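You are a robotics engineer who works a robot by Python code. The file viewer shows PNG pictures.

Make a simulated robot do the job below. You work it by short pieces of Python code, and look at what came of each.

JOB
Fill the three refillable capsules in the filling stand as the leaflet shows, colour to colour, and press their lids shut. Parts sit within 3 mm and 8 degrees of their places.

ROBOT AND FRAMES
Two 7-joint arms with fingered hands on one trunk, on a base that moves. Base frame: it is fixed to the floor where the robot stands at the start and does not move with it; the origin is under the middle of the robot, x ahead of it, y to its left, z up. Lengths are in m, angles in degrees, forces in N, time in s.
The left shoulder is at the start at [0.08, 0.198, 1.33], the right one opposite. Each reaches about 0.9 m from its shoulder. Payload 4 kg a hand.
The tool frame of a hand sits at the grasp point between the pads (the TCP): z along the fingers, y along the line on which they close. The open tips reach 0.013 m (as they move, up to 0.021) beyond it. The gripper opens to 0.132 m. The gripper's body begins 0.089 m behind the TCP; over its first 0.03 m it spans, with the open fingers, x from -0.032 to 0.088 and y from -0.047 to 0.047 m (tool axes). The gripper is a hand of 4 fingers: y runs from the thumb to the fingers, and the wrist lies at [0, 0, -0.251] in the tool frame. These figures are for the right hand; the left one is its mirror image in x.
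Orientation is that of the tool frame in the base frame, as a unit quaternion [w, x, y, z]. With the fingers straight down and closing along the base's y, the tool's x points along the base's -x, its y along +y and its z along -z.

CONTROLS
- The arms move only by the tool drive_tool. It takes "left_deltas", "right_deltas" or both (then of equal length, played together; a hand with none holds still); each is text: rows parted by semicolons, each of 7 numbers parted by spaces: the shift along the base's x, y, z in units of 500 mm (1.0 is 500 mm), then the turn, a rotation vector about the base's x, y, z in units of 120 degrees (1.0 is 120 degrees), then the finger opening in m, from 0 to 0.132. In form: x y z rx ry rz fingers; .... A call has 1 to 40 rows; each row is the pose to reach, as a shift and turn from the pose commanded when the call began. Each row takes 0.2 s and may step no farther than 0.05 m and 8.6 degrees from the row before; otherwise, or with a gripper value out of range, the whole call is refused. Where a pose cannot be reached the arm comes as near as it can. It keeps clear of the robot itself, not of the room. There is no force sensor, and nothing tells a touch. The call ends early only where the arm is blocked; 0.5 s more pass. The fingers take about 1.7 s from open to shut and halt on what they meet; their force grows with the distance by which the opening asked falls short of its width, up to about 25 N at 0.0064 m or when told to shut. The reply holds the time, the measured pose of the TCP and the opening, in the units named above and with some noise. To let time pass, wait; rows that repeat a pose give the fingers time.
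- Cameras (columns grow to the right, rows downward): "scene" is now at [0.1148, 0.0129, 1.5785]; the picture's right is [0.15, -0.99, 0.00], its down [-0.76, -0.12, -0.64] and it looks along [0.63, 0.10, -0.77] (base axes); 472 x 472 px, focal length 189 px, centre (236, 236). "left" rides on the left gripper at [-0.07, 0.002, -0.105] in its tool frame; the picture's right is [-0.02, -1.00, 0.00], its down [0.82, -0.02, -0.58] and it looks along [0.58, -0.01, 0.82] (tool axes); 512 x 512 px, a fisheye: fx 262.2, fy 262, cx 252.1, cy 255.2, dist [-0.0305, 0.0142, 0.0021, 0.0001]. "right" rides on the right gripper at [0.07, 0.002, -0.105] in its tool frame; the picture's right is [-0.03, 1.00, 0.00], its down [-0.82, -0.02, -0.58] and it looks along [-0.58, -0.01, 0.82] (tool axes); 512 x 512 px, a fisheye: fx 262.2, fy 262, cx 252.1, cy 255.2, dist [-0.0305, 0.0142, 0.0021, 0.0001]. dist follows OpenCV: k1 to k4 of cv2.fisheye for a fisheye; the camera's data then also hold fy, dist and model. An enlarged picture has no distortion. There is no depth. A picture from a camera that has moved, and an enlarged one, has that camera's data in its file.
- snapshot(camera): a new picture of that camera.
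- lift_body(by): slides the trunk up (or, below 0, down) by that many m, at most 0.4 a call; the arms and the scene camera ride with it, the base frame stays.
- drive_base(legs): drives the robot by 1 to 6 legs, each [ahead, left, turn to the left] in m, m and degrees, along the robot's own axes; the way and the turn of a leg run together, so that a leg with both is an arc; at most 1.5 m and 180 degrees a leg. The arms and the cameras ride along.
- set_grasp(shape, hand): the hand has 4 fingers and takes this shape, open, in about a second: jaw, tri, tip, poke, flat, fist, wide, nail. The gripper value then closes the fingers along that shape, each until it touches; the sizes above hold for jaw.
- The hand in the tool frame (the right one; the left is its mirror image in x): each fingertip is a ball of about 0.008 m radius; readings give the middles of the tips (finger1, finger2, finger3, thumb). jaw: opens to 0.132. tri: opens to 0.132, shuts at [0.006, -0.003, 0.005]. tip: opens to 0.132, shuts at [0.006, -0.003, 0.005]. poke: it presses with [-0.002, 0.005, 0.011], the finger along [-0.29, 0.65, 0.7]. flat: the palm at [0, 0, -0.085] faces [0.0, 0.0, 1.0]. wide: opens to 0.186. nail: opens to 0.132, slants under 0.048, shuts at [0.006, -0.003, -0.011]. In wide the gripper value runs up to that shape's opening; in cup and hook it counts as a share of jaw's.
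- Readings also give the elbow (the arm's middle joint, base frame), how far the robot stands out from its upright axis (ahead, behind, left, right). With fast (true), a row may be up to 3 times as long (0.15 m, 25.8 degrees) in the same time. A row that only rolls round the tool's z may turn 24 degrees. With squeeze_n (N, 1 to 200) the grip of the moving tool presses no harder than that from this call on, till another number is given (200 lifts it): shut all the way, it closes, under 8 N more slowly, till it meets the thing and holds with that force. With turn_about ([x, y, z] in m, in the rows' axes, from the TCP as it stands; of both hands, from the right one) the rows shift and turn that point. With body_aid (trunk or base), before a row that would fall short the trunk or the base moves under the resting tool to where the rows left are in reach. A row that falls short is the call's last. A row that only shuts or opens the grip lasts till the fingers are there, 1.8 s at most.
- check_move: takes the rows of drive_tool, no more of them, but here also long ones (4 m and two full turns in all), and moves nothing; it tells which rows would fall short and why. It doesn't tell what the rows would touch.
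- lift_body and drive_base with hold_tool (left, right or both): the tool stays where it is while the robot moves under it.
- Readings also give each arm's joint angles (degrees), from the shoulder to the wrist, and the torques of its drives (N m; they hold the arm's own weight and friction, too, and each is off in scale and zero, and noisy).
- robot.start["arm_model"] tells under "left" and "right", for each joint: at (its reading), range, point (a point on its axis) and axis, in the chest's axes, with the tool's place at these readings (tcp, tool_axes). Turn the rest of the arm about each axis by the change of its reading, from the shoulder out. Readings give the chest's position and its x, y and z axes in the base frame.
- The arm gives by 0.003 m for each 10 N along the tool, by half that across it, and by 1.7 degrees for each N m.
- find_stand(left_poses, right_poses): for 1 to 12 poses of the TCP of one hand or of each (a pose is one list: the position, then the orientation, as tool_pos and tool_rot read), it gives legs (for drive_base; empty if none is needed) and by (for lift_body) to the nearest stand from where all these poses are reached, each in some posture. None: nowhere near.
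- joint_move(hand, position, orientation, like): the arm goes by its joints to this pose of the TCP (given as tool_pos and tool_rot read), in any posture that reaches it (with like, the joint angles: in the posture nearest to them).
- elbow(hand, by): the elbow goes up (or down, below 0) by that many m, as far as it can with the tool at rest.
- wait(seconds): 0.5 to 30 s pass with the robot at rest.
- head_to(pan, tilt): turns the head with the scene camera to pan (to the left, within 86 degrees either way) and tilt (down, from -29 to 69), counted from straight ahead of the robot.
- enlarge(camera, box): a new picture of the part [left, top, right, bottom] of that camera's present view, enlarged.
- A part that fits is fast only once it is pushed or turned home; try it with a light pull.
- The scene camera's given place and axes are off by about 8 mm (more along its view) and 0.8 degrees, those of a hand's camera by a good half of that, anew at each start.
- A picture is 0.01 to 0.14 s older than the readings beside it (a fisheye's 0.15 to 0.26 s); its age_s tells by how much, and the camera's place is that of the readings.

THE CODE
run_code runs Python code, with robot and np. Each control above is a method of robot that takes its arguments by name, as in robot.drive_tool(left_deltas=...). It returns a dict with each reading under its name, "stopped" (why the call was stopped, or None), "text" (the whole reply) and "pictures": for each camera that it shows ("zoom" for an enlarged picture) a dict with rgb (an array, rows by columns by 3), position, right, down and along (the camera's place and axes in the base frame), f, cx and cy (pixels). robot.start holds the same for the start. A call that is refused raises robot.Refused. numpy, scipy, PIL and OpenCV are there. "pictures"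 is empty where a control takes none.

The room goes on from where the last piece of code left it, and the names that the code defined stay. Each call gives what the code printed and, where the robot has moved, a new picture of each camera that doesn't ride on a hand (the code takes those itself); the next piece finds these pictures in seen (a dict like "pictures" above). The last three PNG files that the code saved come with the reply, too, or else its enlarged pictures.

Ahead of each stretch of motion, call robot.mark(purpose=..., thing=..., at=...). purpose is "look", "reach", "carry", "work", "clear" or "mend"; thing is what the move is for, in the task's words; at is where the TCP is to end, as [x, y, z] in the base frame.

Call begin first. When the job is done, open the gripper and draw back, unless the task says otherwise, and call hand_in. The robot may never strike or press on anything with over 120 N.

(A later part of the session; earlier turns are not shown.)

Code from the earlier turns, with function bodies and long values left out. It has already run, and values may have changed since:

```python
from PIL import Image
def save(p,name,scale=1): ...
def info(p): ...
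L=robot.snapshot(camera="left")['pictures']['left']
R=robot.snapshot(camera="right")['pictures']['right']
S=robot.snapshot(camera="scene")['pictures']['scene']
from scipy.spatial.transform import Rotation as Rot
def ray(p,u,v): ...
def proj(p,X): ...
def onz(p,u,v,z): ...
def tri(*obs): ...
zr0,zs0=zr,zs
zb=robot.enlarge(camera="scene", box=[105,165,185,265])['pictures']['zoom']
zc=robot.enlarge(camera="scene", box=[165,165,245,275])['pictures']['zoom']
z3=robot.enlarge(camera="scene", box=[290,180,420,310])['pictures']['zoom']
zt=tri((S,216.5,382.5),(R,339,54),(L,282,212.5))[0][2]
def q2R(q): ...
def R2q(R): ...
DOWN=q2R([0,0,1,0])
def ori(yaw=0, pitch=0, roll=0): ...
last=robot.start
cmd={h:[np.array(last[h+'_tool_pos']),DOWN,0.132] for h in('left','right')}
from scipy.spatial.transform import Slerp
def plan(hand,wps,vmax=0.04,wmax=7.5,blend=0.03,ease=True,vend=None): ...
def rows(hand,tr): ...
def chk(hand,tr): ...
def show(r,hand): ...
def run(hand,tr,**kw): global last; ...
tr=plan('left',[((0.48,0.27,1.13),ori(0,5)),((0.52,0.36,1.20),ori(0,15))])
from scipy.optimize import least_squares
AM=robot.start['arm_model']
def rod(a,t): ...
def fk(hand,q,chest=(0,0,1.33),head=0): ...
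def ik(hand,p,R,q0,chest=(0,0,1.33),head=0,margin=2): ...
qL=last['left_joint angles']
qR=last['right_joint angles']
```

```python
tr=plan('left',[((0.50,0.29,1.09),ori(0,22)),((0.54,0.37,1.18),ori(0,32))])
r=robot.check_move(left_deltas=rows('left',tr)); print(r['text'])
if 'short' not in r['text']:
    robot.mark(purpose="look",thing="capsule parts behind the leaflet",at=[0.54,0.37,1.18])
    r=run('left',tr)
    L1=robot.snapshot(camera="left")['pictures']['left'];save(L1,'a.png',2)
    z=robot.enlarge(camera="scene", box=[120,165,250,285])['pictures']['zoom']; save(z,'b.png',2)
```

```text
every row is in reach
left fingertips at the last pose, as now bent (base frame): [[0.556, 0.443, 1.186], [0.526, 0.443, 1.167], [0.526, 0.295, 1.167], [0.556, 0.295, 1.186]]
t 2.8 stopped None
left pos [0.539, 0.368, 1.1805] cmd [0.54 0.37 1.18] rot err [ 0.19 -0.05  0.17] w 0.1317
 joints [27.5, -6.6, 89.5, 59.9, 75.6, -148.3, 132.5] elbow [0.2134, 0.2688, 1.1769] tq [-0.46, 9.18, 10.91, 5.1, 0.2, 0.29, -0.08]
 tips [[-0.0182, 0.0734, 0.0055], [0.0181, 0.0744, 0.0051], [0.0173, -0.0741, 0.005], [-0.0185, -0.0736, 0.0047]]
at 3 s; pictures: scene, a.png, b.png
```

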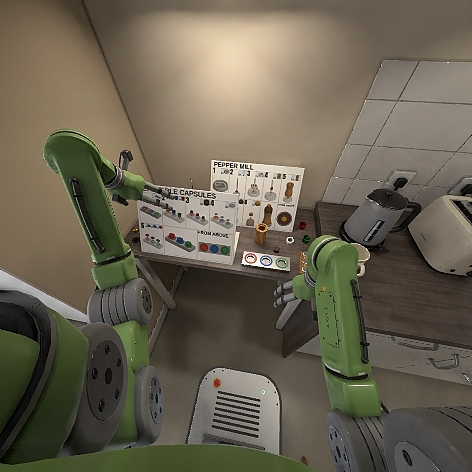

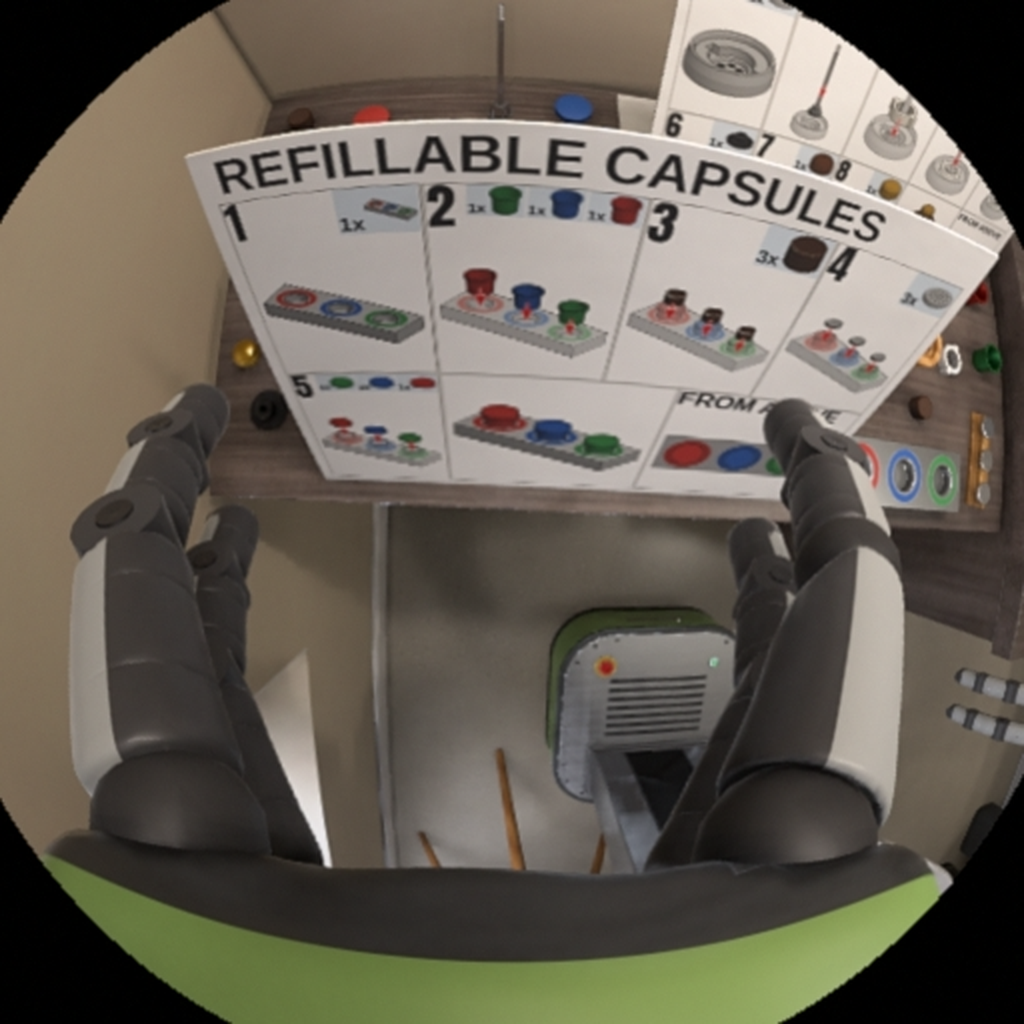

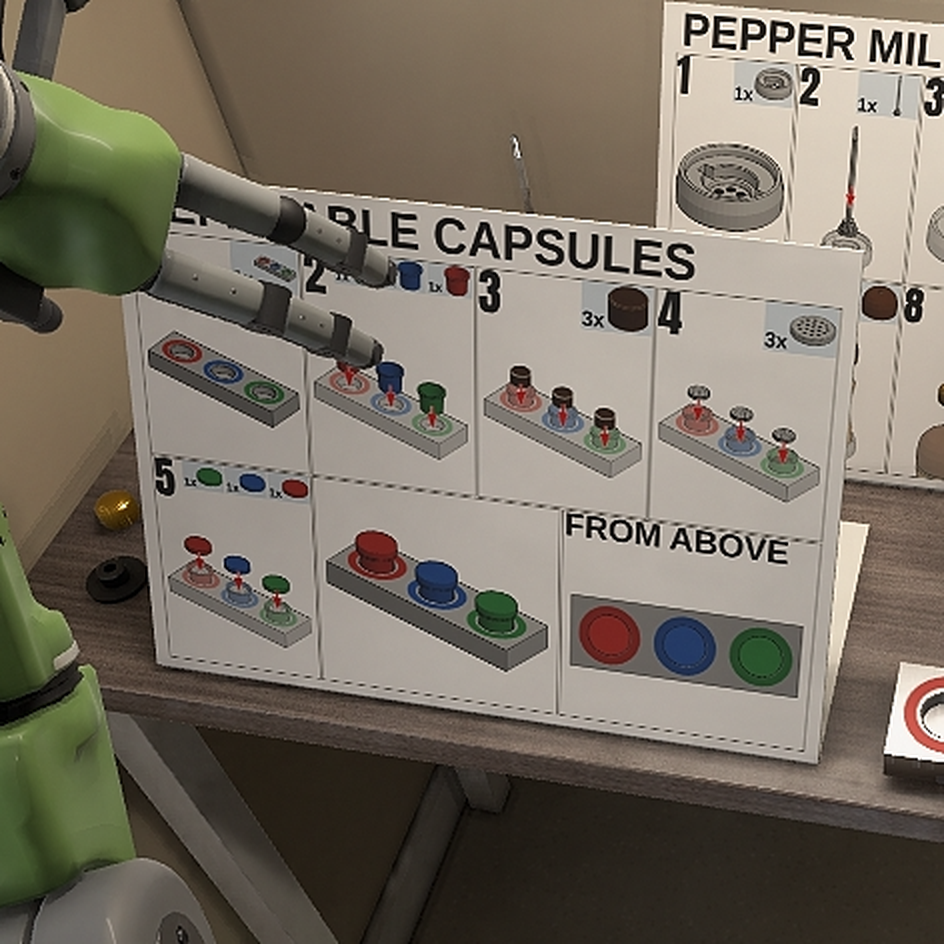

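```python
print('TR',tri((zc,763/2,262/2),(L1,999/2,256/2)))
print('TL',tri((zb,385/2,183/2),(L1,186/2,156/2)))
print('shaft top',tri((zb,906/2,137/2),(L1,501/2,7/2)))
for k,uv in {'blue lid':(573,106),'red lid':(372,114),'puck':(300,117),'shaft base':(501,108),'back edge':(450,82),'back left':(275,103),'pep foot':(617,95),'FL':(215,497)}.items():
    print(k,onz(L1,uv[0]/2,uv[1]/2,0.87))
print(last['stands out'])
```

```text
TR (array([0.684 , 0.0888, 1.1281]), [0.0004277226224531515, 0.0004277226224532054])
TL (array([0.7034, 0.5251, 1.1176]), [0.004272777144991655, 0.00427277714499198])
shaft top (array([0.938 , 0.3801, 1.0024]), [0.0009658152482131631, 0.0009658152482129276])
blue lid [0.9344 0.3053 0.87  ]
red lid [0.9246 0.5123 0.87  ]
puck [0.935  0.5949 0.87  ]
shaft base [0.9257 0.379  0.87  ]
back edge [0.9676 0.4337 0.87  ]
back left [0.9661 0.6318 0.87  ]
pep foot [0.9594 0.2574 0.87  ]
FL [0.5239 0.6361 0.87  ]
[0.569, 0.275, 0.451, 0.283]
at 3 s; pictures: none, as the robot has not moved
```

```python
for ch in [1.33,1.43]:
  for z in [0.875,0.95,1.05,1.15]:
    out=[]
    q=qR
    for rr in [0.1,0.15,0.2,0.25,0.3,0.35,0.4,0.45,0.5,0.55,0.6,0.63]:
        q,e1,e2=ik('right',np.array([0.078+rr,-0.198,z]),ori(0,0),qR,(0,0,ch))
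        pts=fk('right',q,(0,0,ch))[2]
        out.append('%.2f:%s'%(rr,('ok(%.2f)'%pts[3][2]) if e1<1 and e2<0.5 else 'x'))
    print(ch,z,' '.join(out))
```

```text
1.33 0.875 0.10:ok(1.09) 0.15:ok(1.08) 0.20:ok(1.08) 0.25:ok(1.07) 0.30:ok(1.07) 0.35:ok(1.07) 0.40:ok(1.08) 0.45:ok(1.09) 0.50:ok(1.10) 0.55:ok(1.13) 0.60:ok(1.18) 0.63:x
1.33 0.95 0.10:ok(1.09) 0.15:x 0.20:ok(1.10) 0.25:ok(1.10) 0.30:ok(1.10) 0.35:ok(1.10) 0.40:ok(1.11) 0.45:ok(1.11) 0.50:ok(1.13) 0.55:ok(1.15) 0.60:ok(1.19) 0.63:ok(1.24)
1.33 1.05 0.10:x 0.15:x 0.20:x 0.25:x 0.30:x 0.35:x 0.40:x 0.45:ok(1.19) 0.50:ok(1.19) 0.55:ok(1.20) 0.60:ok(1.23) 0.63:ok(1.26)
1.33 1.15 0.10:x 0.15:x 0.20:x 0.25:x 0.30:x 0.35:x 0.40:x 0.45:x 0.50:x 0.55:ok(1.29) 0.60:ok(1.29) 0.63:ok(1.32)
1.43 0.875 0.10:ok(1.19) 0.15:ok(1.18) 0.20:ok(1.17) 0.25:ok(1.16) 0.30:ok(1.15) 0.35:ok(1.15) 0.40:ok(1.15) 0.45:ok(1.16) 0.50:ok(1.18) 0.55:ok(1.22) 0.60:x 0.63:x
1.43 0.95 0.10:ok(1.19) 0.15:ok(1.18) 0.20:ok(1.18) 0.25:ok(1.17) 0.30:ok(1.17) 0.35:ok(1.16) 0.40:ok(1.17) 0.45:ok(1.18) 0.50:ok(1.20) 0.55:ok(1.22) 0.60:ok(1.28) 0.63:x
1.43 1.05 0.10:ok(1.19) 0.15:x 0.20:ok(1.20) 0.25:ok(1.20) 0.30:ok(1.20) 0.35:ok(1.20) 0.40:ok(1.21) 0.45:ok(1.21) 0.50:ok(1.23) 0.55:ok(1.25) 0.60:ok(1.29) 0.63:ok(1.34)
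1.43 1.15 0.10:x 0.15:x 0.20:x 0.25:x 0.30:x 0.35:x 0.40:x 0.45:ok(1.29) 0.50:ok(1.29) 0.55:ok(1.30) 0.60:ok(1.33) 0.63:ok(1.36)
at 3 s; pictures: none, as the robot has not moved
```

```python
robot.mark(purpose="reach",thing="capsule cups",at=[0.55,-0.11,1.087])
r=robot.lift_body(by=0.1); print(r['stopped'], r['chest position'], r['left_tool_pos'], r['right_tool_pos'])
r=robot.drive_base(legs=[[0.225,0.177,-18]]); last=r
print(r['text'])
L2=robot.snapshot(camera="left")['pictures']['left'];save(L2,'a.png',2)
R2=robot.snapshot(camera="right")['pictures']['right'];save(R2,'b.png',2)
```

```text
None [0.0023, 0.0003, 1.4257] [0.5386, 0.3674, 1.2792] [0.3606, -0.1464, 1.0857]
time: 7.1
left_tool_pos: [0.8745, 0.3272, 1.2789]
left_tool_rot: [0.271, 0.148, 0.95, -0.042]
left_width: 0.1317
left_shape: jaw
left_fingertips: [[-0.0182, 0.0734, 0.0055], [0.0181, 0.0744, 0.0051], [0.0173, -0.0741, 0.005], [-0.0185, -0.0736, 0.0047]]
left_joint angles: [27.6, -6.6, 88.4, 60.9, 75.9, -148.6, 132.8]
left_joint torques: [0.12, 9.55, 11.11, 5.85, 0.19, 0.3, -0.07]
left_elbow: [0.5334, 0.3309, 1.2721]
right_tool_pos: [0.5481, -0.1078, 1.0866]
right_tool_rot: [-0.002, 0.154, 0.988, -0.001]
right_width: 0.132
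right_shape: jaw
right_fingertips: [[0.0178, 0.0746, 0.005], [-0.0177, 0.0741, 0.0052], [-0.0187, -0.0733, 0.0051], [0.0176, -0.0734, 0.0051]]
right_joint angles: [-10.3, -55.9, 96.0, 77.7, 106.3, 163.3, 26.6]
right_joint torques: [-0.92, 4.76, 8.85, 4.16, -0.37, 0.05, 0.35]
right_elbow: [0.2596, -0.0713, 1.2281]
trunk travel left (down, up): [-0.837, 0.003]
robot x, y, heading: [0.2449, 0.1408, -17.5]
stands out: [0.571, 0.275, 0.453, 0.282]
chest position: [0.2515, 0.1414, 1.4264]
chest axes: [[0.9527, -0.3039, -0.0033], [0.3039, 0.9527, -0.0017], [0.0036, 0.0006, 1.0]]
head pan, tilt: [8.7, 50.2]
at 7 s; pictures: scene, a.png, b.png
```

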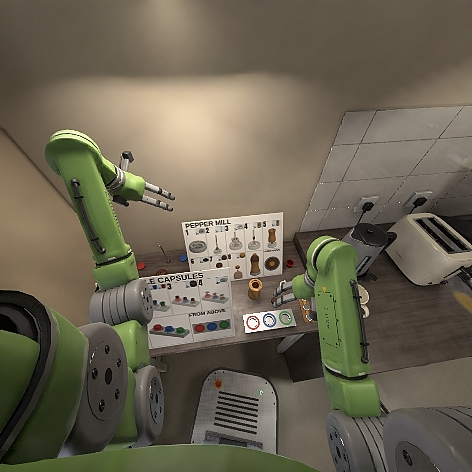

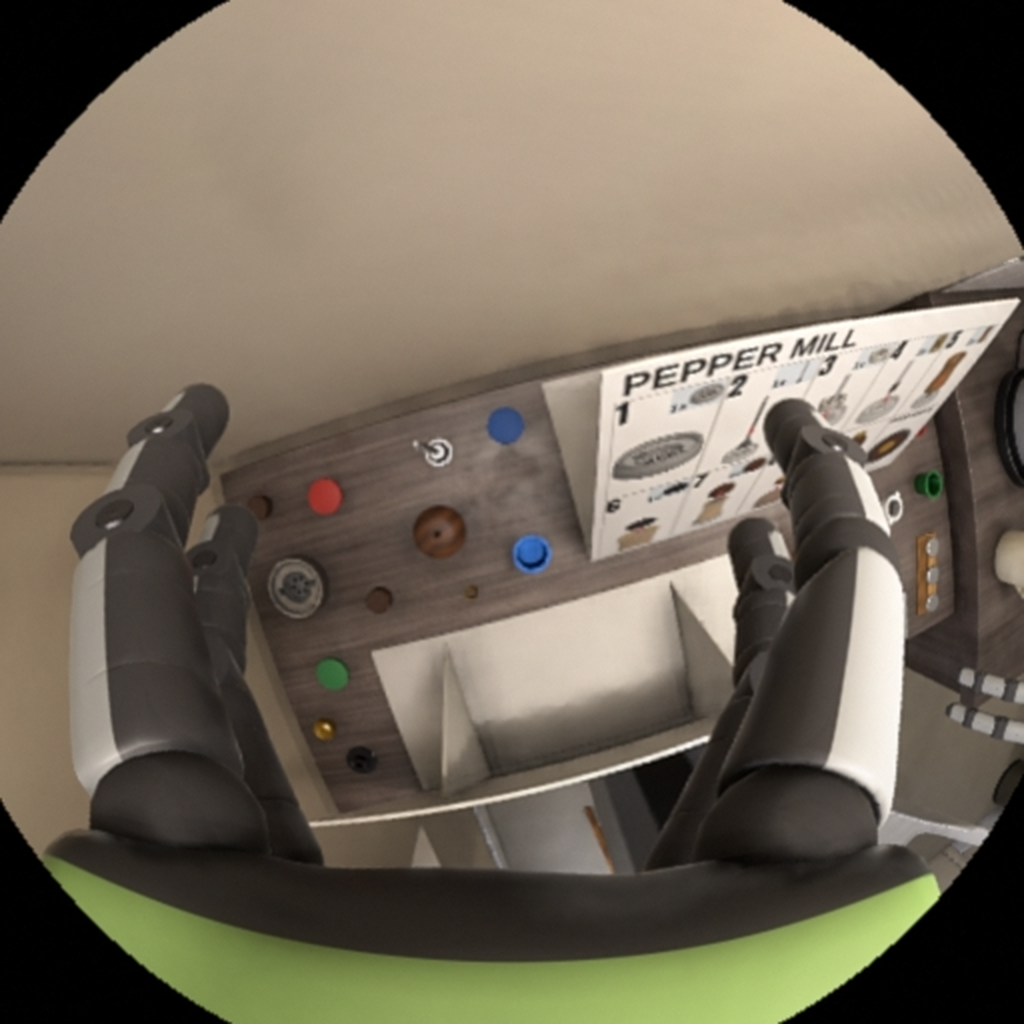

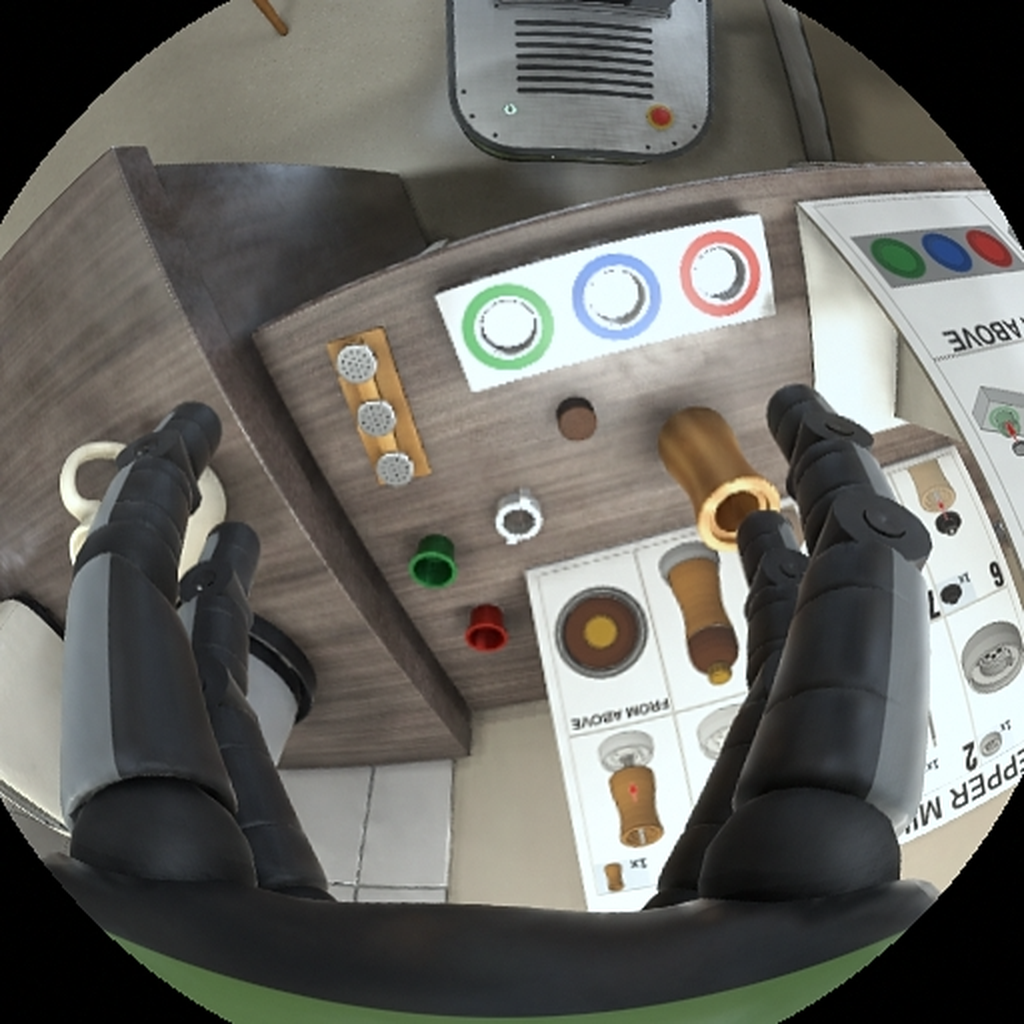

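```python
zl2=robot.enlarge(camera="left", box=[105,180,305,400])['pictures']['zoom'];save(zl2,'a.png',2);info(zl2)
zr2=robot.enlarge(camera="right", box=[150,100,400,340])['pictures']['zoom'];save(zr2,'b.png',2);info(zr2)
zs2=robot.enlarge(camera="scene", box=[120,215,220,315])['pictures']['zoom'];save(zs2,'c.png',2);info(zs2)
S2=seen['scene']
st2=last
```

```text
{'position': [0.8798, 0.3285, 1.4047], 'right': [-0.2831, -0.959, 0.0128], 'down': [-0.9572, 0.2833, 0.0596], 'along': [-0.0607, 0.0046, -0.9981], 'f': 484.7, 'cx': 376.7, 'cy': 163.0, 'age_s': 0.162}
{'position': [0.4812, -0.0861, 1.1901], 'right': [0.3284, 0.9446, -0.0015], 'down': [0.7733, -0.268, 0.5747], 'along': [0.5423, -0.1899, -0.8185], 'f': 415.6, 'cx': 198.9, 'cy': 340.3, 'age_s': 0.182}
{'position': [0.3637, 0.119, 1.6757], 'right': [-0.1562, -0.9877, 0.0012], 'down': [-0.761, 0.1196, -0.6377], 'along': [0.6297, -0.1005, -0.7703], 'f': 890.0, 'cx': 547.5, 'cy': 99.1, 'age_s': 0.039}
at 7 s; pictures: a.png, b.png, c.png
```

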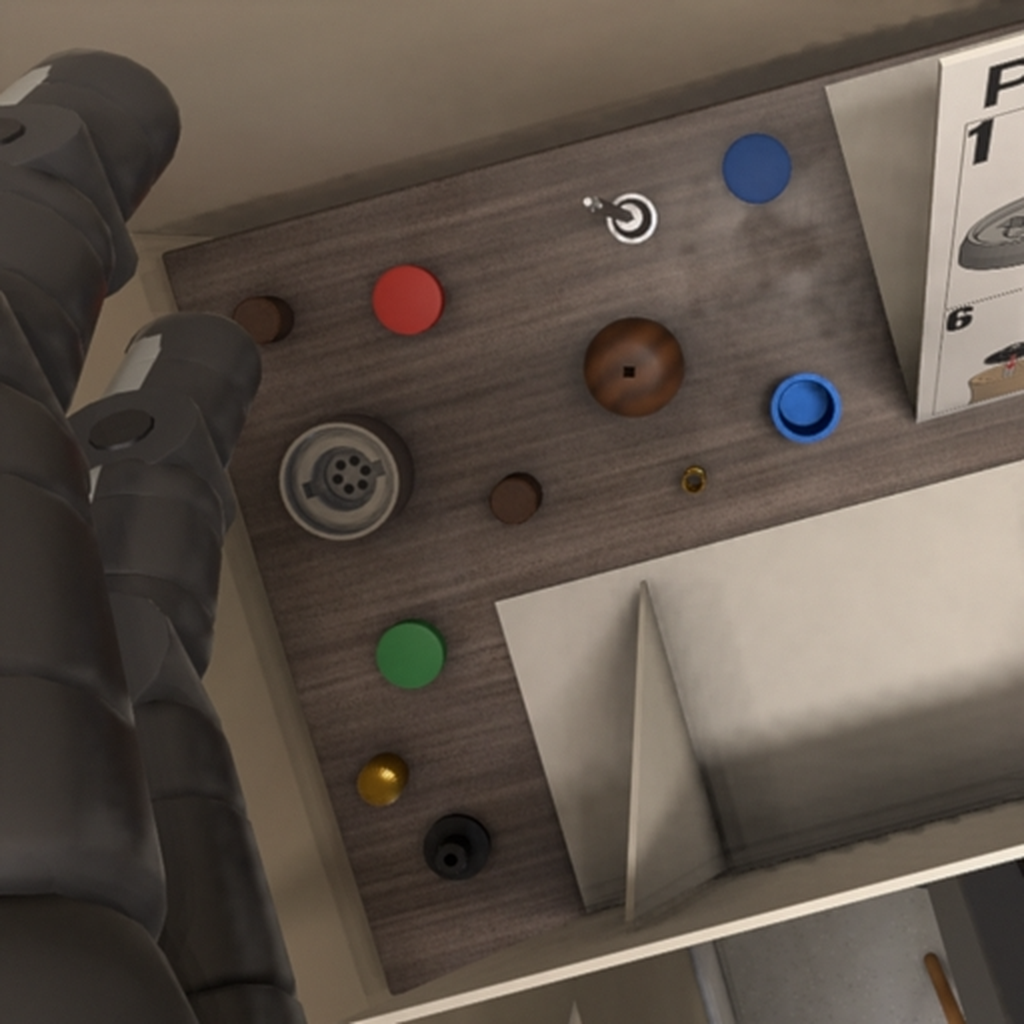

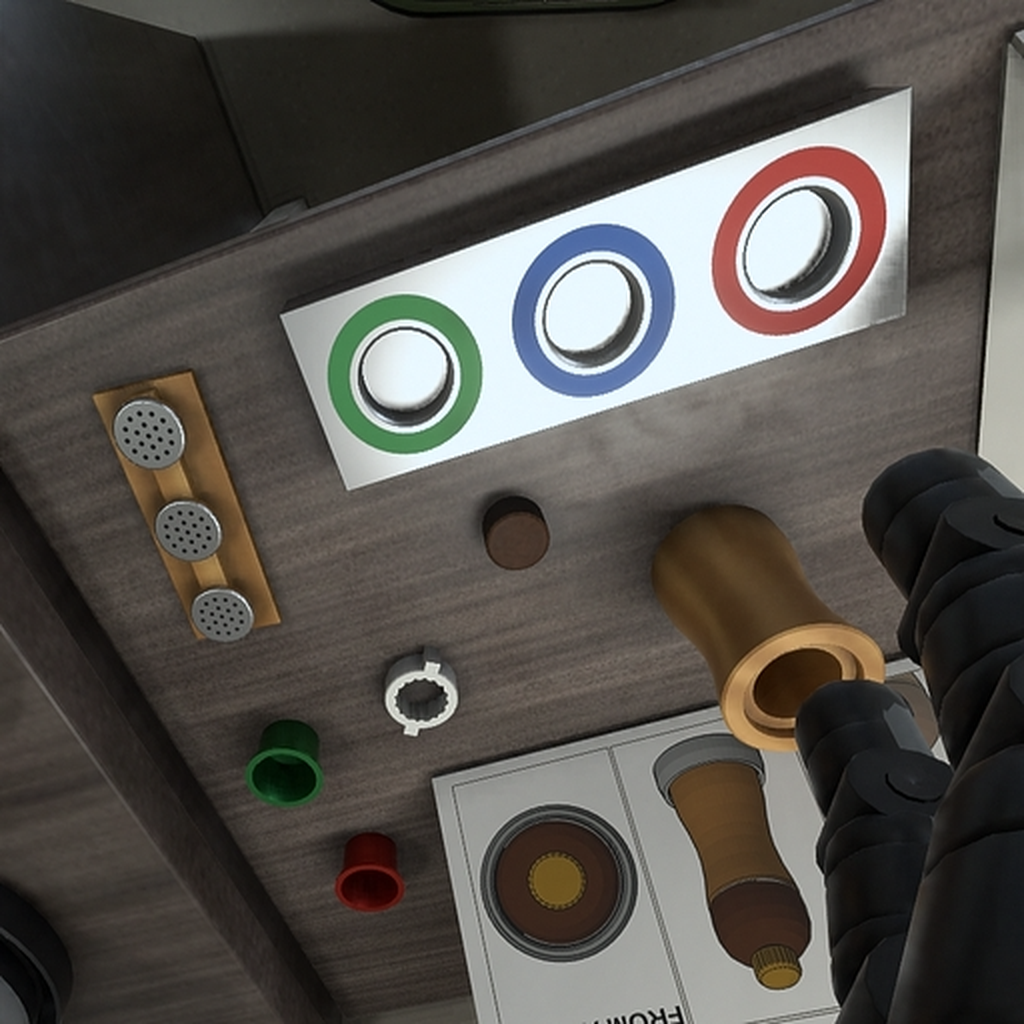

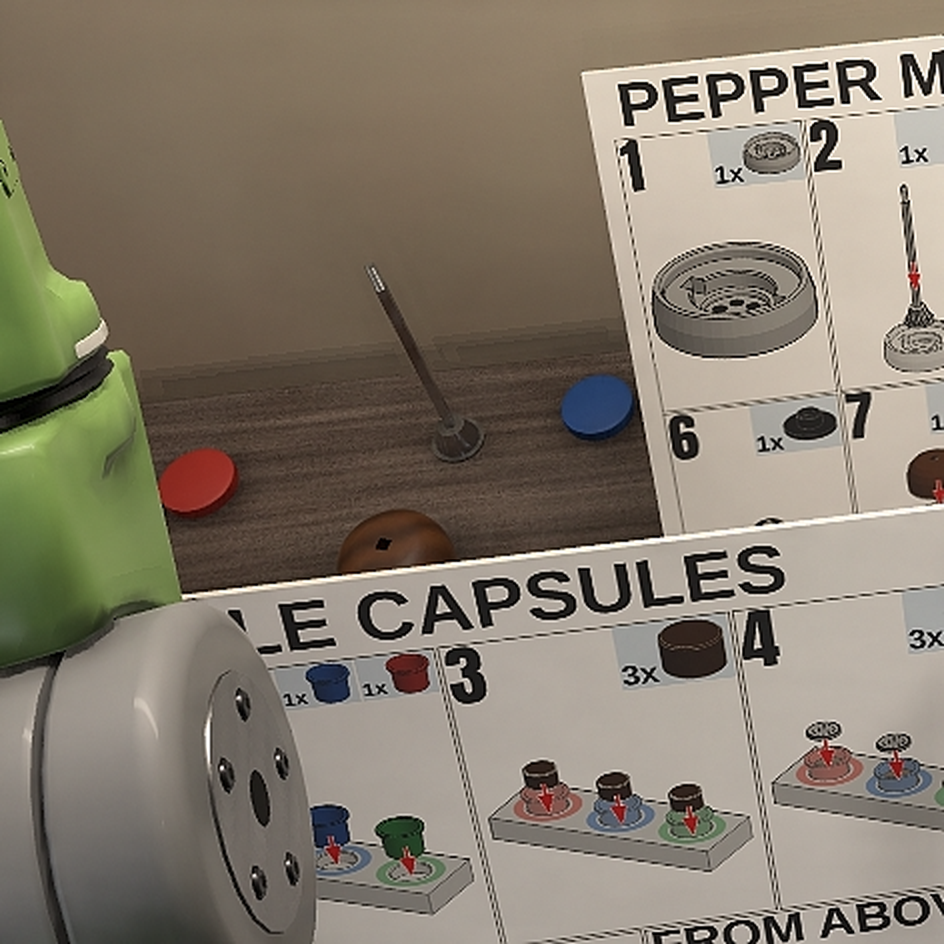

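```python
print('blue lid',tri((zl2,757/2,168/2),(zs2,598/2,404/2),(L1,573/2,106/2)))
print('red lid',tri((zl2,407/2,299/2),(zs2,197/2,479/2)))
print('shaft top',tri((zl2,588/2,203/2),(zs2,371/2,267/2),(L1,501/2,7/2)))
print('dome top',tri((zl2,629/2,372/2),(zs2,384/2,544/2)))
print('pep TL',tri((zl2,941/2,57/2),(zs2,582/2,72/2)))
print('pep TR',tri((L2,1019/2,300/2),(S,304.5,168),(S2,282.5,212)))
for k,(uv,z) in {'blue lid':((757,168),0.873),'red lid':((407,299),0.873),'green lid':((409,654),0.873),'puckA':((513,499),0.883),'puckB':((258,320),0.883),'blue cup':((806,408),0.895),
 'mill base':((340,481),0.885),'spring':((694,480),0.88),'gold':((381,781),0.88),'foot corner':((496,603),0.868),'gusset':((645,580),0.868),'pep BL':((918,421),0.866),'pepfoot':((826,87),0.868),'table BL':((163,254),0.865),'table FL':((392,994),0.865)}.items():
    print(k,onz(zl2,uv[0]/2,uv[1]/2,z))
print('leaf top',onz(zl2,352/2,1023/2,1.125),onz(zl2,1023/2,850/2,1.125),onz(zs2,200/2,594/2,1.125),onz(zs2,940/2,504/2,1.125))
pts2={'green ring':((405,374),(536,287)),'blue ring':((594,310),(749,286)),'green cup top':((285,779),(233,541)),'red cup top':((370,888),(282,633)),
'puck top':((517,540),(581,402)),'stand FR top':((281,314),(428,219)),'stand BR top':((348,490),(427,351)),
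'sieve near':((149,435),(224,252)),'sieve mid':((188,532),(226,329)),'sieve far':((222,616),(228,397)),'pepper leaflet corner':((433,778),(389,533)),'rack corner FL':((191,371),(293,190))}
for k,(a,b) in pts2.items():
    X,e=tri((zr2,a[0]/2,a[1]/2),(zr0,b[0]/2,b[1]/2)); print(k,X,np.round(e,4))
print('pepper top',tri((zr2,803/2,686/2),(zs0,315/2,218/2)))
print('counter near corner',tri((R2,112/2,150/2),(R,170/2,374/2)))
print('counter far corner',tri((R2,452/2,758/2),(z3,199/2,163/2)))
```

```text
blue lid (array([0.9303, 0.3035, 0.867 ]), [0.0008887469346296048, 0.005621905364837205, 0.005423140065207104])
red lid (array([0.9167, 0.5122, 0.8567]), [0.0014846328954555511, 0.001484632895455639])
shaft top (array([0.9223, 0.3784, 1.0116]), [0.001703067037245508, 0.004506397860762806, 0.003435269035256849])
dome top (array([0.8439, 0.4005, 0.8858]), [0.0014489057067269323, 0.001448905706726828])
pep TL (array([0.9226, 0.2545, 1.1187]), [0.0007539417840929493, 0.0007539417840930974])
pep TR (array([ 0.9132, -0.1688,  1.1286]), [0.000404164656235903, 0.0026523785791988694, 0.0026844381175078536])
blue lid [0.9295 0.3047 0.873 ]
red lid [0.9153 0.5082 0.873 ]
green lid [0.7261 0.5672 0.873 ]
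puckA [0.7948 0.4828 0.883 ]
puckB [0.9265 0.5844 0.883 ]
blue cup [0.7991 0.3164 0.895 ]
mill base [0.8312 0.5684 0.885 ]
spring [0.7762 0.386  0.88  ]
gold [0.6639 0.6008 0.88  ]
foot corner [0.7386 0.514  0.868 ]
gusset [0.7272 0.43   0.868 ]
pep BL [0.7696 0.2575 0.866 ]
pepfoot [0.9615 0.2558 0.868 ]
table BL [0.9775 0.6317 0.865 ]
table FL [0.5348 0.6412 0.865 ]
leaf top [0.6959 0.5048 1.125 ] [0.6889 0.2968 1.125 ] [0.6889 0.3741 1.125 ] [0.6845 0.1228 1.125 ]
green ring [ 0.5568 -0.1107  0.8911] [0.0006 0.0006]
blue ring [ 0.5579 -0.0443  0.8909] [0.0007 0.0007]
green cup top [ 0.7154 -0.2251  0.8919] [0. 0.]
red cup top [ 0.8012 -0.2135  0.8919] [0. 0.]
puck top [ 0.6356 -0.0896  0.882 ] [0.0005 0.0005]
stand FR top [ 0.5246 -0.1438  0.8909] [0.0007 0.0007]
stand BR top [ 0.5902 -0.145   0.8906] [0.0006 0.0006]
sieve near [ 0.5482 -0.2086  0.8829] [0.0001 0.0001]
sieve mid [ 0.5884 -0.2132  0.8826] [0.0001 0.0001]
sieve far [ 0.6281 -0.2174  0.883 ] [0. 0.]
pepper leaflet corner [ 0.7574 -0.1638  0.8695] [0.0003 0.0003]
rack corner FL [ 0.5347 -0.187   0.87  ] [0. 0.]
pepper top (array([ 0.6705, -0.0142,  0.9726]), [0.0005295211216615667, 0.000529521121661595])
counter near corner (array([ 0.344 , -0.2817,  0.9156]), [0.00030781162339641203, 0.00030781162339654197])
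counter far corner (array([ 0.9214, -0.2911,  0.94  ]), [0.004474756908376704, 0.004474756908376936])
at 7 s; pictures: none, as the robot has not moved
```

```python
from PIL import ImageDraw
def frames(hand,q,chest,H):
    m=AM[hand];R=np.eye(3);t=np.zeros(3);F=[]
    for i in range(7):
        a=np.array(m['axis'][i]);a=a/np.linalg.norm(a);p=np.array(m['point'][i])
        Ri=rod(a,np.radians(q[i]-m['at'][i]))
        t=t+R@(p-Ri@p);R=R@Ri
        F.append((H@R,H@t+chest))
    return F
def chestof(st): return np.array(st['chest position']),np.array(st['chest axes']).T
def skel(hand,st):
    c,H=chestof(st);F=frames(hand,st[hand+'_joint angles'],c,H);m=AM[hand]
    P=[F[i][0]@np.array(m['point'][i])+F[i][1] for i in range(7)];A=[F[i][0]@np.array(m['axis'][i]) for i in range(7)]
    P.append(F[6][0]@np.array(m['tcp'])+F[6][1])
    return np.array(P),np.array(A)
def overlay(p,hand,st,name,sc=2):
    im=Image.fromarray(np.asarray(p['rgb']).astype(np.uint8));im=im.resize((im.width*sc,im.height*sc),Image.LANCZOS);d=ImageDraw.Draw(im)
    P,A=skel(hand,st)
    uv=[proj(p,x)*sc for x in P]
    d.line([tuple(u) for u in uv[2:]],fill=(255,0,0),width=2)
    for i in [3,4,5,6]:
        for s in np.arange(-0.1,0.101,0.025):
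            u=proj(p,P[i]+A[i]*s)*sc; d.ellipse([u[0]-3,u[1]-3,u[0]+3,u[1]+3],fill=(0,0,255) if s>0.001 else (255,255,0))
    for i in [3,4,5,6]:
        rr=0.05/np.dot(P[i]-np.array(p['position']),p['along'])*p['f']*sc;u=uv[i]
        d.ellipse([u[0]-rr,u[1]-rr,u[0]+rr,u[1]+rr],outline=(255,0,255))
    im.save(name);print(P)
za=robot.enlarge(camera="scene", box=[20,115,200,345])['pictures']['zoom'];overlay(za,'left',last,'a.png')
zb_=robot.enlarge(camera="scene", box=[250,220,430,440])['pictures']['zoom'];overlay(zb_,'right',last,'b.png')
overlay(zc,'left',robot.start,'c.png')
```

```text
[[0.3861 0.3057 1.5261]
 [0.3859 0.3056 1.4261]
 [0.3665 0.3021 1.2593]
 [0.5353 0.3316 1.2706]
 [0.6219 0.3468 1.3263]
 [0.7461 0.3685 1.491 ]
 [0.7814 0.3575 1.4316]
 [0.8727 0.3288 1.2775]]
[[ 0.2661 -0.0707  1.5268]
 [ 0.2658 -0.0708  1.4267]
 [ 0.1277 -0.053   1.3328]
 [ 0.2621 -0.0705  1.2272]
 [ 0.3644 -0.0838  1.2407]
 [ 0.5467 -0.1073  1.3371]
 [ 0.5464 -0.1073  1.2671]
 [ 0.5457 -0.1076  1.0858]]
[[0.0802 0.1978 1.4297]
 [0.0802 0.1978 1.3297]
 [0.0234 0.1914 1.1718]
 [0.193  0.2104 1.1523]
 [0.2963 0.222  1.1575]
 [0.4859 0.2433 1.2389]
 [0.4861 0.2434 1.1689]
 [0.4864 0.2436 0.9875]]
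at 7 s; pictures: a.png, b.png, c.png
```

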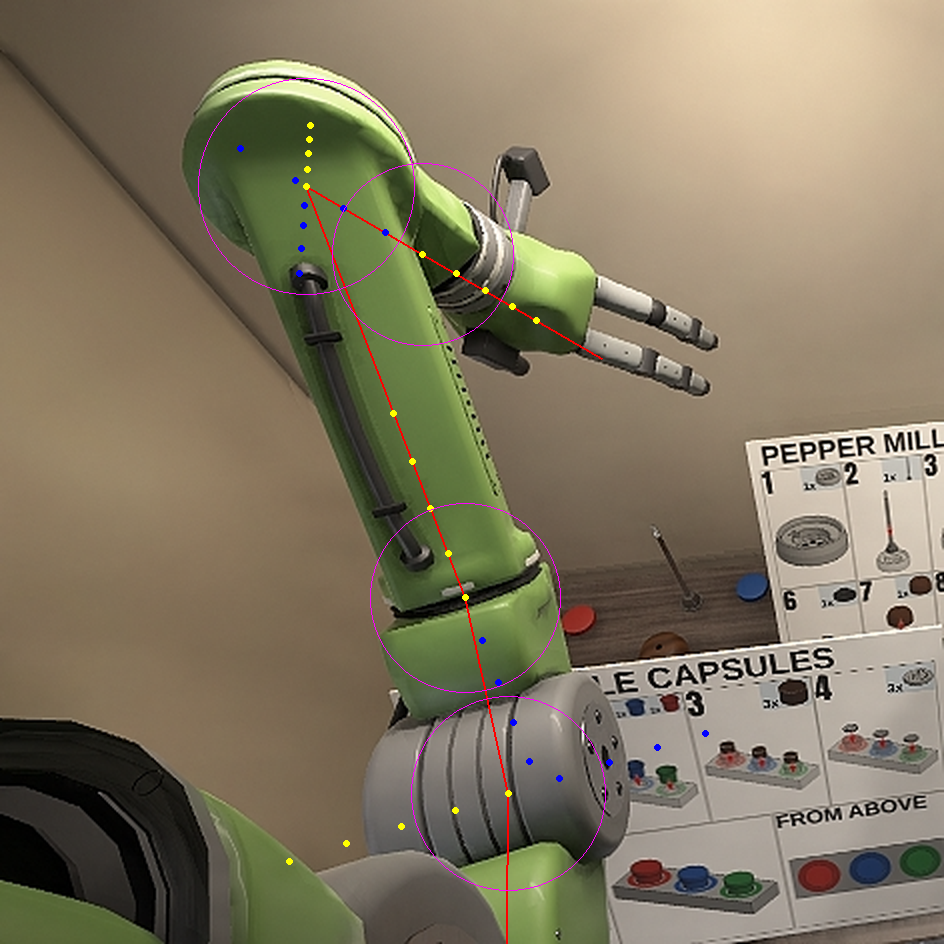

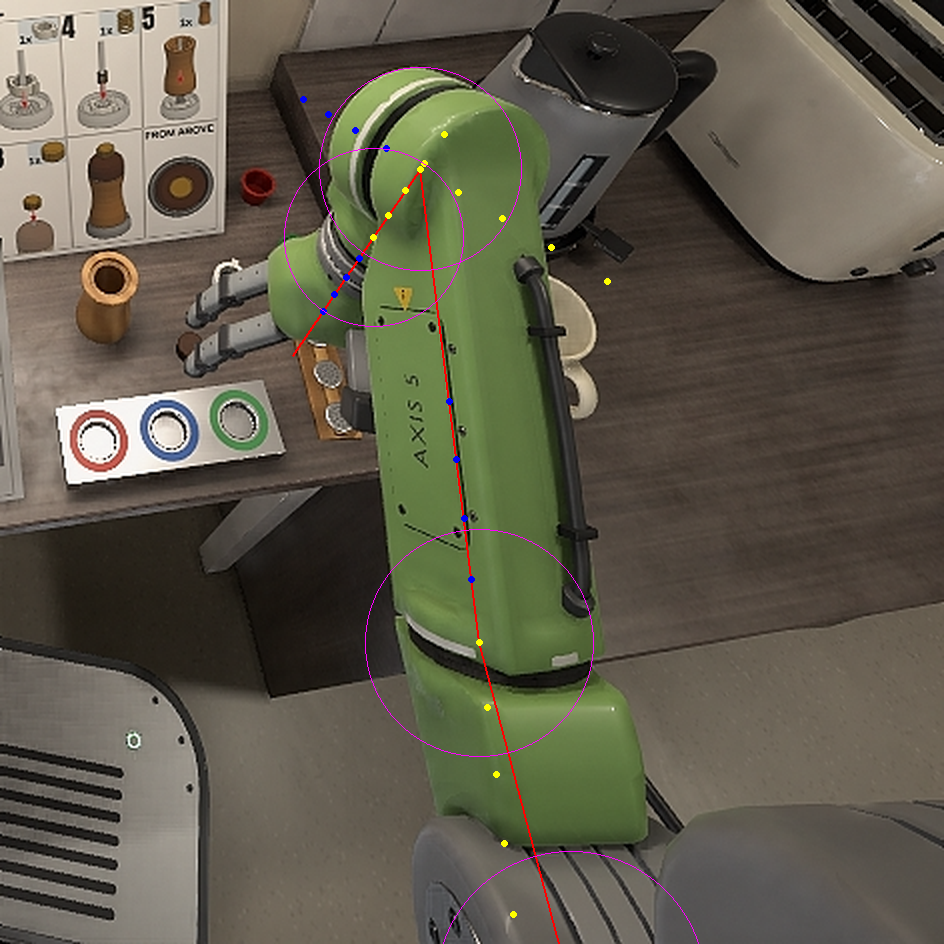

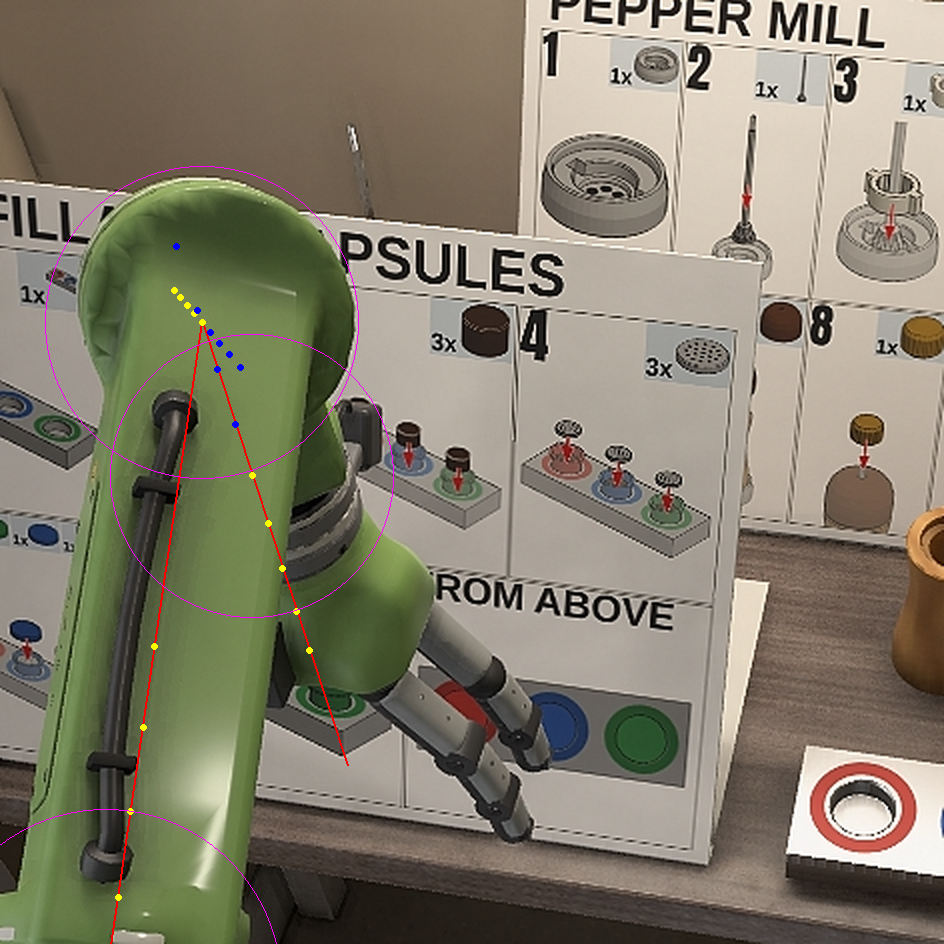

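```python
from scipy.ndimage import map_coordinates, gaussian_filter, gaussian_filter1d
def projN(p,X):
    M=np.array([p['right'],p['down'],p['along']]);c=(np.atleast_2d(X)-np.array(p['position']))@M.T
    if p.get('model')=='fisheye':
        r=np.hypot(c[:,0],c[:,1]); th=np.arctan2(r,c[:,2]); k=p['dist']
        rd=th*(1+k[0]*th**2+k[1]*th**4+k[2]*th**6+k[3]*th**8)
        return np.c_[p['cx']+p['f']*rd*c[:,0]/r,p['cy']+p['fy']*rd*c[:,1]/r]
    return np.c_[p['cx']+p['f']*c[:,0]/c[:,2],p['cy']+p['f']*c[:,1]/c[:,2]]
def circ(c,r,ang,n=None):
    if n is None: e1,e2=np.array([1.,0,0]),np.array([0,1.,0])
    else:
        n=np.array(n)/np.linalg.norm(n);e2=np.cross(n,[1,0,0]);e2/=np.linalg.norm(e2);e1=np.cross(e2,n)
    return np.array(c)+r*(np.outer(np.cos(ang),e1)+np.outer(np.sin(ang),e2))
def zoomat(cam,X,rad,ref=None):
    p=ref or robot.snapshot(camera=cam)['pictures'][cam]
    X=np.atleast_2d(X)
    P=np.vstack([circ(x,rad,np.linspace(0,6.28,16)) for x in X]);uv=projN(p,P)
    lo=uv.min(0);hi=uv.max(0);c=(lo+hi)/2;h=max((hi-lo).max()/2,20);W=p['rgb'].shape[1]
    box=[int(max(c[0]-h,0)),int(max(c[1]-h,0)),int(min(c[0]+h,W)),int(min(c[1]+h,W))]
    return robot.enlarge(camera=cam,box=box)['pictures']['zoom']
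def raysN(p,uv):
    M=np.array([p['right'],p['down'],p['along']])
    d=np.c_[(uv[:,0]-p['cx'])/p['f'],(uv[:,1]-p['cy'])/p['f'],np.ones(len(uv))]@M
    return d/np.linalg.norm(d,axis=1)[:,None]
def cres(p,uv,c,r,n=None):
    n=np.array([0,0,1.]) if n is None else np.array(n)/np.linalg.norm(n)
    o=np.array(p['position']);d=raysN(p,uv);t=((np.array(c)-o)@n)/(d@n);X=o+d*t[:,None]
    return np.linalg.norm(X-c,axis=1)-r
def edges(p,c,r,srch=0.002,n=None,arcs=None,feat=None,sign=0,N=120,thr=3,sig=1.0):
    img=np.asarray(p['rgb']).astype(float)
    if feat is not None: img=feat(img)[...,None]
    img=gaussian_filter(img,(sig,sig,0))
    ang=np.linspace(0,2*np.pi,N,endpoint=False)
    if arcs is not None:
        m=np.zeros(N,bool)
        for a,b in arcs: m|=((np.degrees(ang)-a)%360)<=((b-a)%360)
        ang=ang[m]
    A=projN(p,circ(c,r-srch,ang,n));B=projN(p,circ(c,r+srch,ang,n));out=[]
    for a,b in zip(A,B):
        if min(a.min(),b.min())<1 or max(a[0],b[0])>img.shape[1]-2 or max(a[1],b[1])>img.shape[0]-2: continue
        Ln=np.linalg.norm(b-a);m=max(int(Ln*4),9);s=np.linspace(0,1,m);pts=a+np.outer(s,b-a)
        prof=np.stack([map_coordinates(img[...,k],[pts[:,1]-0.5,pts[:,0]-0.5],order=1) for k in range(img.shape[2])],1)
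        g=gaussian_filter1d(np.gradient(prof,axis=0)*(m-1)/Ln,2,axis=0)
        g=np.linalg.norm(g,axis=1) if sign==0 else sign*g[:,0]
        i=np.argmax(g)
        if 0<i<m-1 and g[i]>thr:
            dd=0.5*(g[i-1]-g[i+1])/(g[i-1]-2*g[i]+g[i+1]+1e-12);out.append(a+(b-a)*(i+dd)/(m-1))
    return np.array(out)
def fitc(p,c,r,free='r',srch=(0.003,0.0015,0.0008),n=None,**kw):
    c=np.array(c,float)
    for s in srch:
        uv=edges(p,c,r,s,n,**kw)
        if len(uv)<8: print('few edges');return c,r,uv,9
        def un(x): return (np.array([x[0],x[1],x[2] if free=='z' else c[2]]), x[2] if free=='r' else r)
        x0=[c[0],c[1],c[2] if free=='z' else r]
        so=least_squares(lambda x:cres(p,uv,*un(x),n)*1000,x0,loss='cauchy',f_scale=0.15,x_scale=0.001)
        c,r=un(so.x)
    res=cres(p,uv,c,r,n);ok=np.abs(res)<0.0004
    return c,r,uv[ok],float(np.std(res[ok])*1000)
def draw(p,name,circles=(),pts=(),sc=2):
    im=Image.fromarray(np.asarray(p['rgb']).astype(np.uint8));im=im.resize((im.width*sc,im.height*sc),Image.LANCZOS);d=ImageDraw.Draw(im)
    for cc in circles:
        uv=projN(p,circ(cc[0],cc[1],np.linspace(0,2*np.pi,73),cc[2] if len(cc)>2 else None))*sc
        for u in uv: d.ellipse([u[0]-1,u[1]-1,u[0]+1,u[1]+1],fill=(255,255,0))
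    for P in pts:
        for u in np.atleast_2d(P)*sc: d.point(tuple(u),fill=(255,0,255)); d.point((u[0]+1,u[1]),fill=(255,0,255))
    im.save(name)
sat=lambda im: im.max(2)-im.min(2)
ring={'green':np.array([0.5568,-0.1107,0.891]),'blue':np.array([0.5579,-0.0443,0.891]),'red':np.array([0.559,0.022,0.891])}
OBS=[]
for k in ring:
    z=zoomat('right',ring[k],0.032,R2)
    c,r,uv,sd=fitc(z,ring[k],0.027,feat=sat,sign=-1);print(k,c,r,len(uv),sd);OBS.append(('R2',k,'out',z,uv))
    c2,r2,uv2,sd=fitc(z,c,0.0192,feat=sat,sign=1);print('  in',c2,r2,len(uv2),sd);OBS.append(('R2',k,'in',z,uv2))
    if k!='red':
        c3,r3,uv3,sd=fitc(zr0,ring[k],0.027,feat=sat,sign=-1);print('  R0',c3,r3,len(uv3),sd);OBS.append(('R0',k,'out',zr0,uv3))
    if k=='green': draw(z,'a.png',[(c,r),(c2,r2)])
z=zoomat('right',[[0.715,-0.225,0.885],[0.80,-0.2135,0.885]],0.025,R2);save(z,'b.png',2);zcups=z
z=zoomat('right',[[0.548,-0.2086,0.883],[0.628,-0.2174,0.883]],0.022,R2);save(z,'c.png',2);zsv=z
def cam_in_tool(p,st,hand):
    Rt=q2R(st[hand+'_tool_rot']);return Rt.inv().apply(np.array(p['position'])-st[hand+'_tool_pos']),Rt.inv().apply([p['right'],p['down'],p['along']])
print(cam_in_tool(R,robot.start,'right'));print(cam_in_tool(R2,st2,'right'));print(cam_in_tool(L,robot.start,'left'));print(cam_in_tool(L2,st2,'left'))
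print(robot.snapshot(camera='right').keys())
```

```text
green [ 0.558  -0.1106  0.891 ] 0.027111951180164583 120 0.023472307954654086
  in [ 0.558  -0.1106  0.891 ] 0.019400746237548974 120 0.024900832085499487
  R0 [ 0.559  -0.1112  0.891 ] 0.026879006911028246 109 0.11177047121886048
blue [ 0.5592 -0.0443  0.891 ] 0.02714984186591433 120 0.02385496449525134
  in [ 0.5592 -0.0443  0.891 ] 0.01936340950774634 120 0.023779520239304016
  R0 [ 0.5598 -0.0451  0.891 ] 0.026884343415602238 106 0.13199649354836335
red [0.5603 0.022  0.891 ] 0.027050157429340055 120 0.04232856404103475
  in [0.5603 0.022  0.891 ] 0.019363516776193055 120 0.03358200862731263
(array([ 0.0692,  0.0005, -0.1026]), array([[-0.0232,  0.9998, -0.0009],
       [-0.8158, -0.0196, -0.578 ],
       [-0.5778, -0.0127,  0.8161]]))
(array([ 0.0707,  0.    , -0.1032]), array([[-0.0253,  0.9997, -0.0012],
       [-0.8161, -0.0214, -0.5776],
       [-0.5773, -0.0137,  0.8164]]))
(array([-0.0678,  0.0013, -0.1056]), array([[-0.0246, -0.9997,  0.0006],
       [ 0.8166, -0.0205, -0.5768],
       [ 0.5767, -0.0137,  0.8169]]))
(array([-0.0703,  0.0029, -0.1044]), array([[-0.0256, -0.9997,  0.0003],
       [ 0.8164, -0.0212, -0.5771],
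       [ 0.5768, -0.0145,  0.8167]]))
dict_keys(['stopped', 'text', 'taken', 'pictures'])
at 7 s; pictures: a.png, b.png, c.png
```

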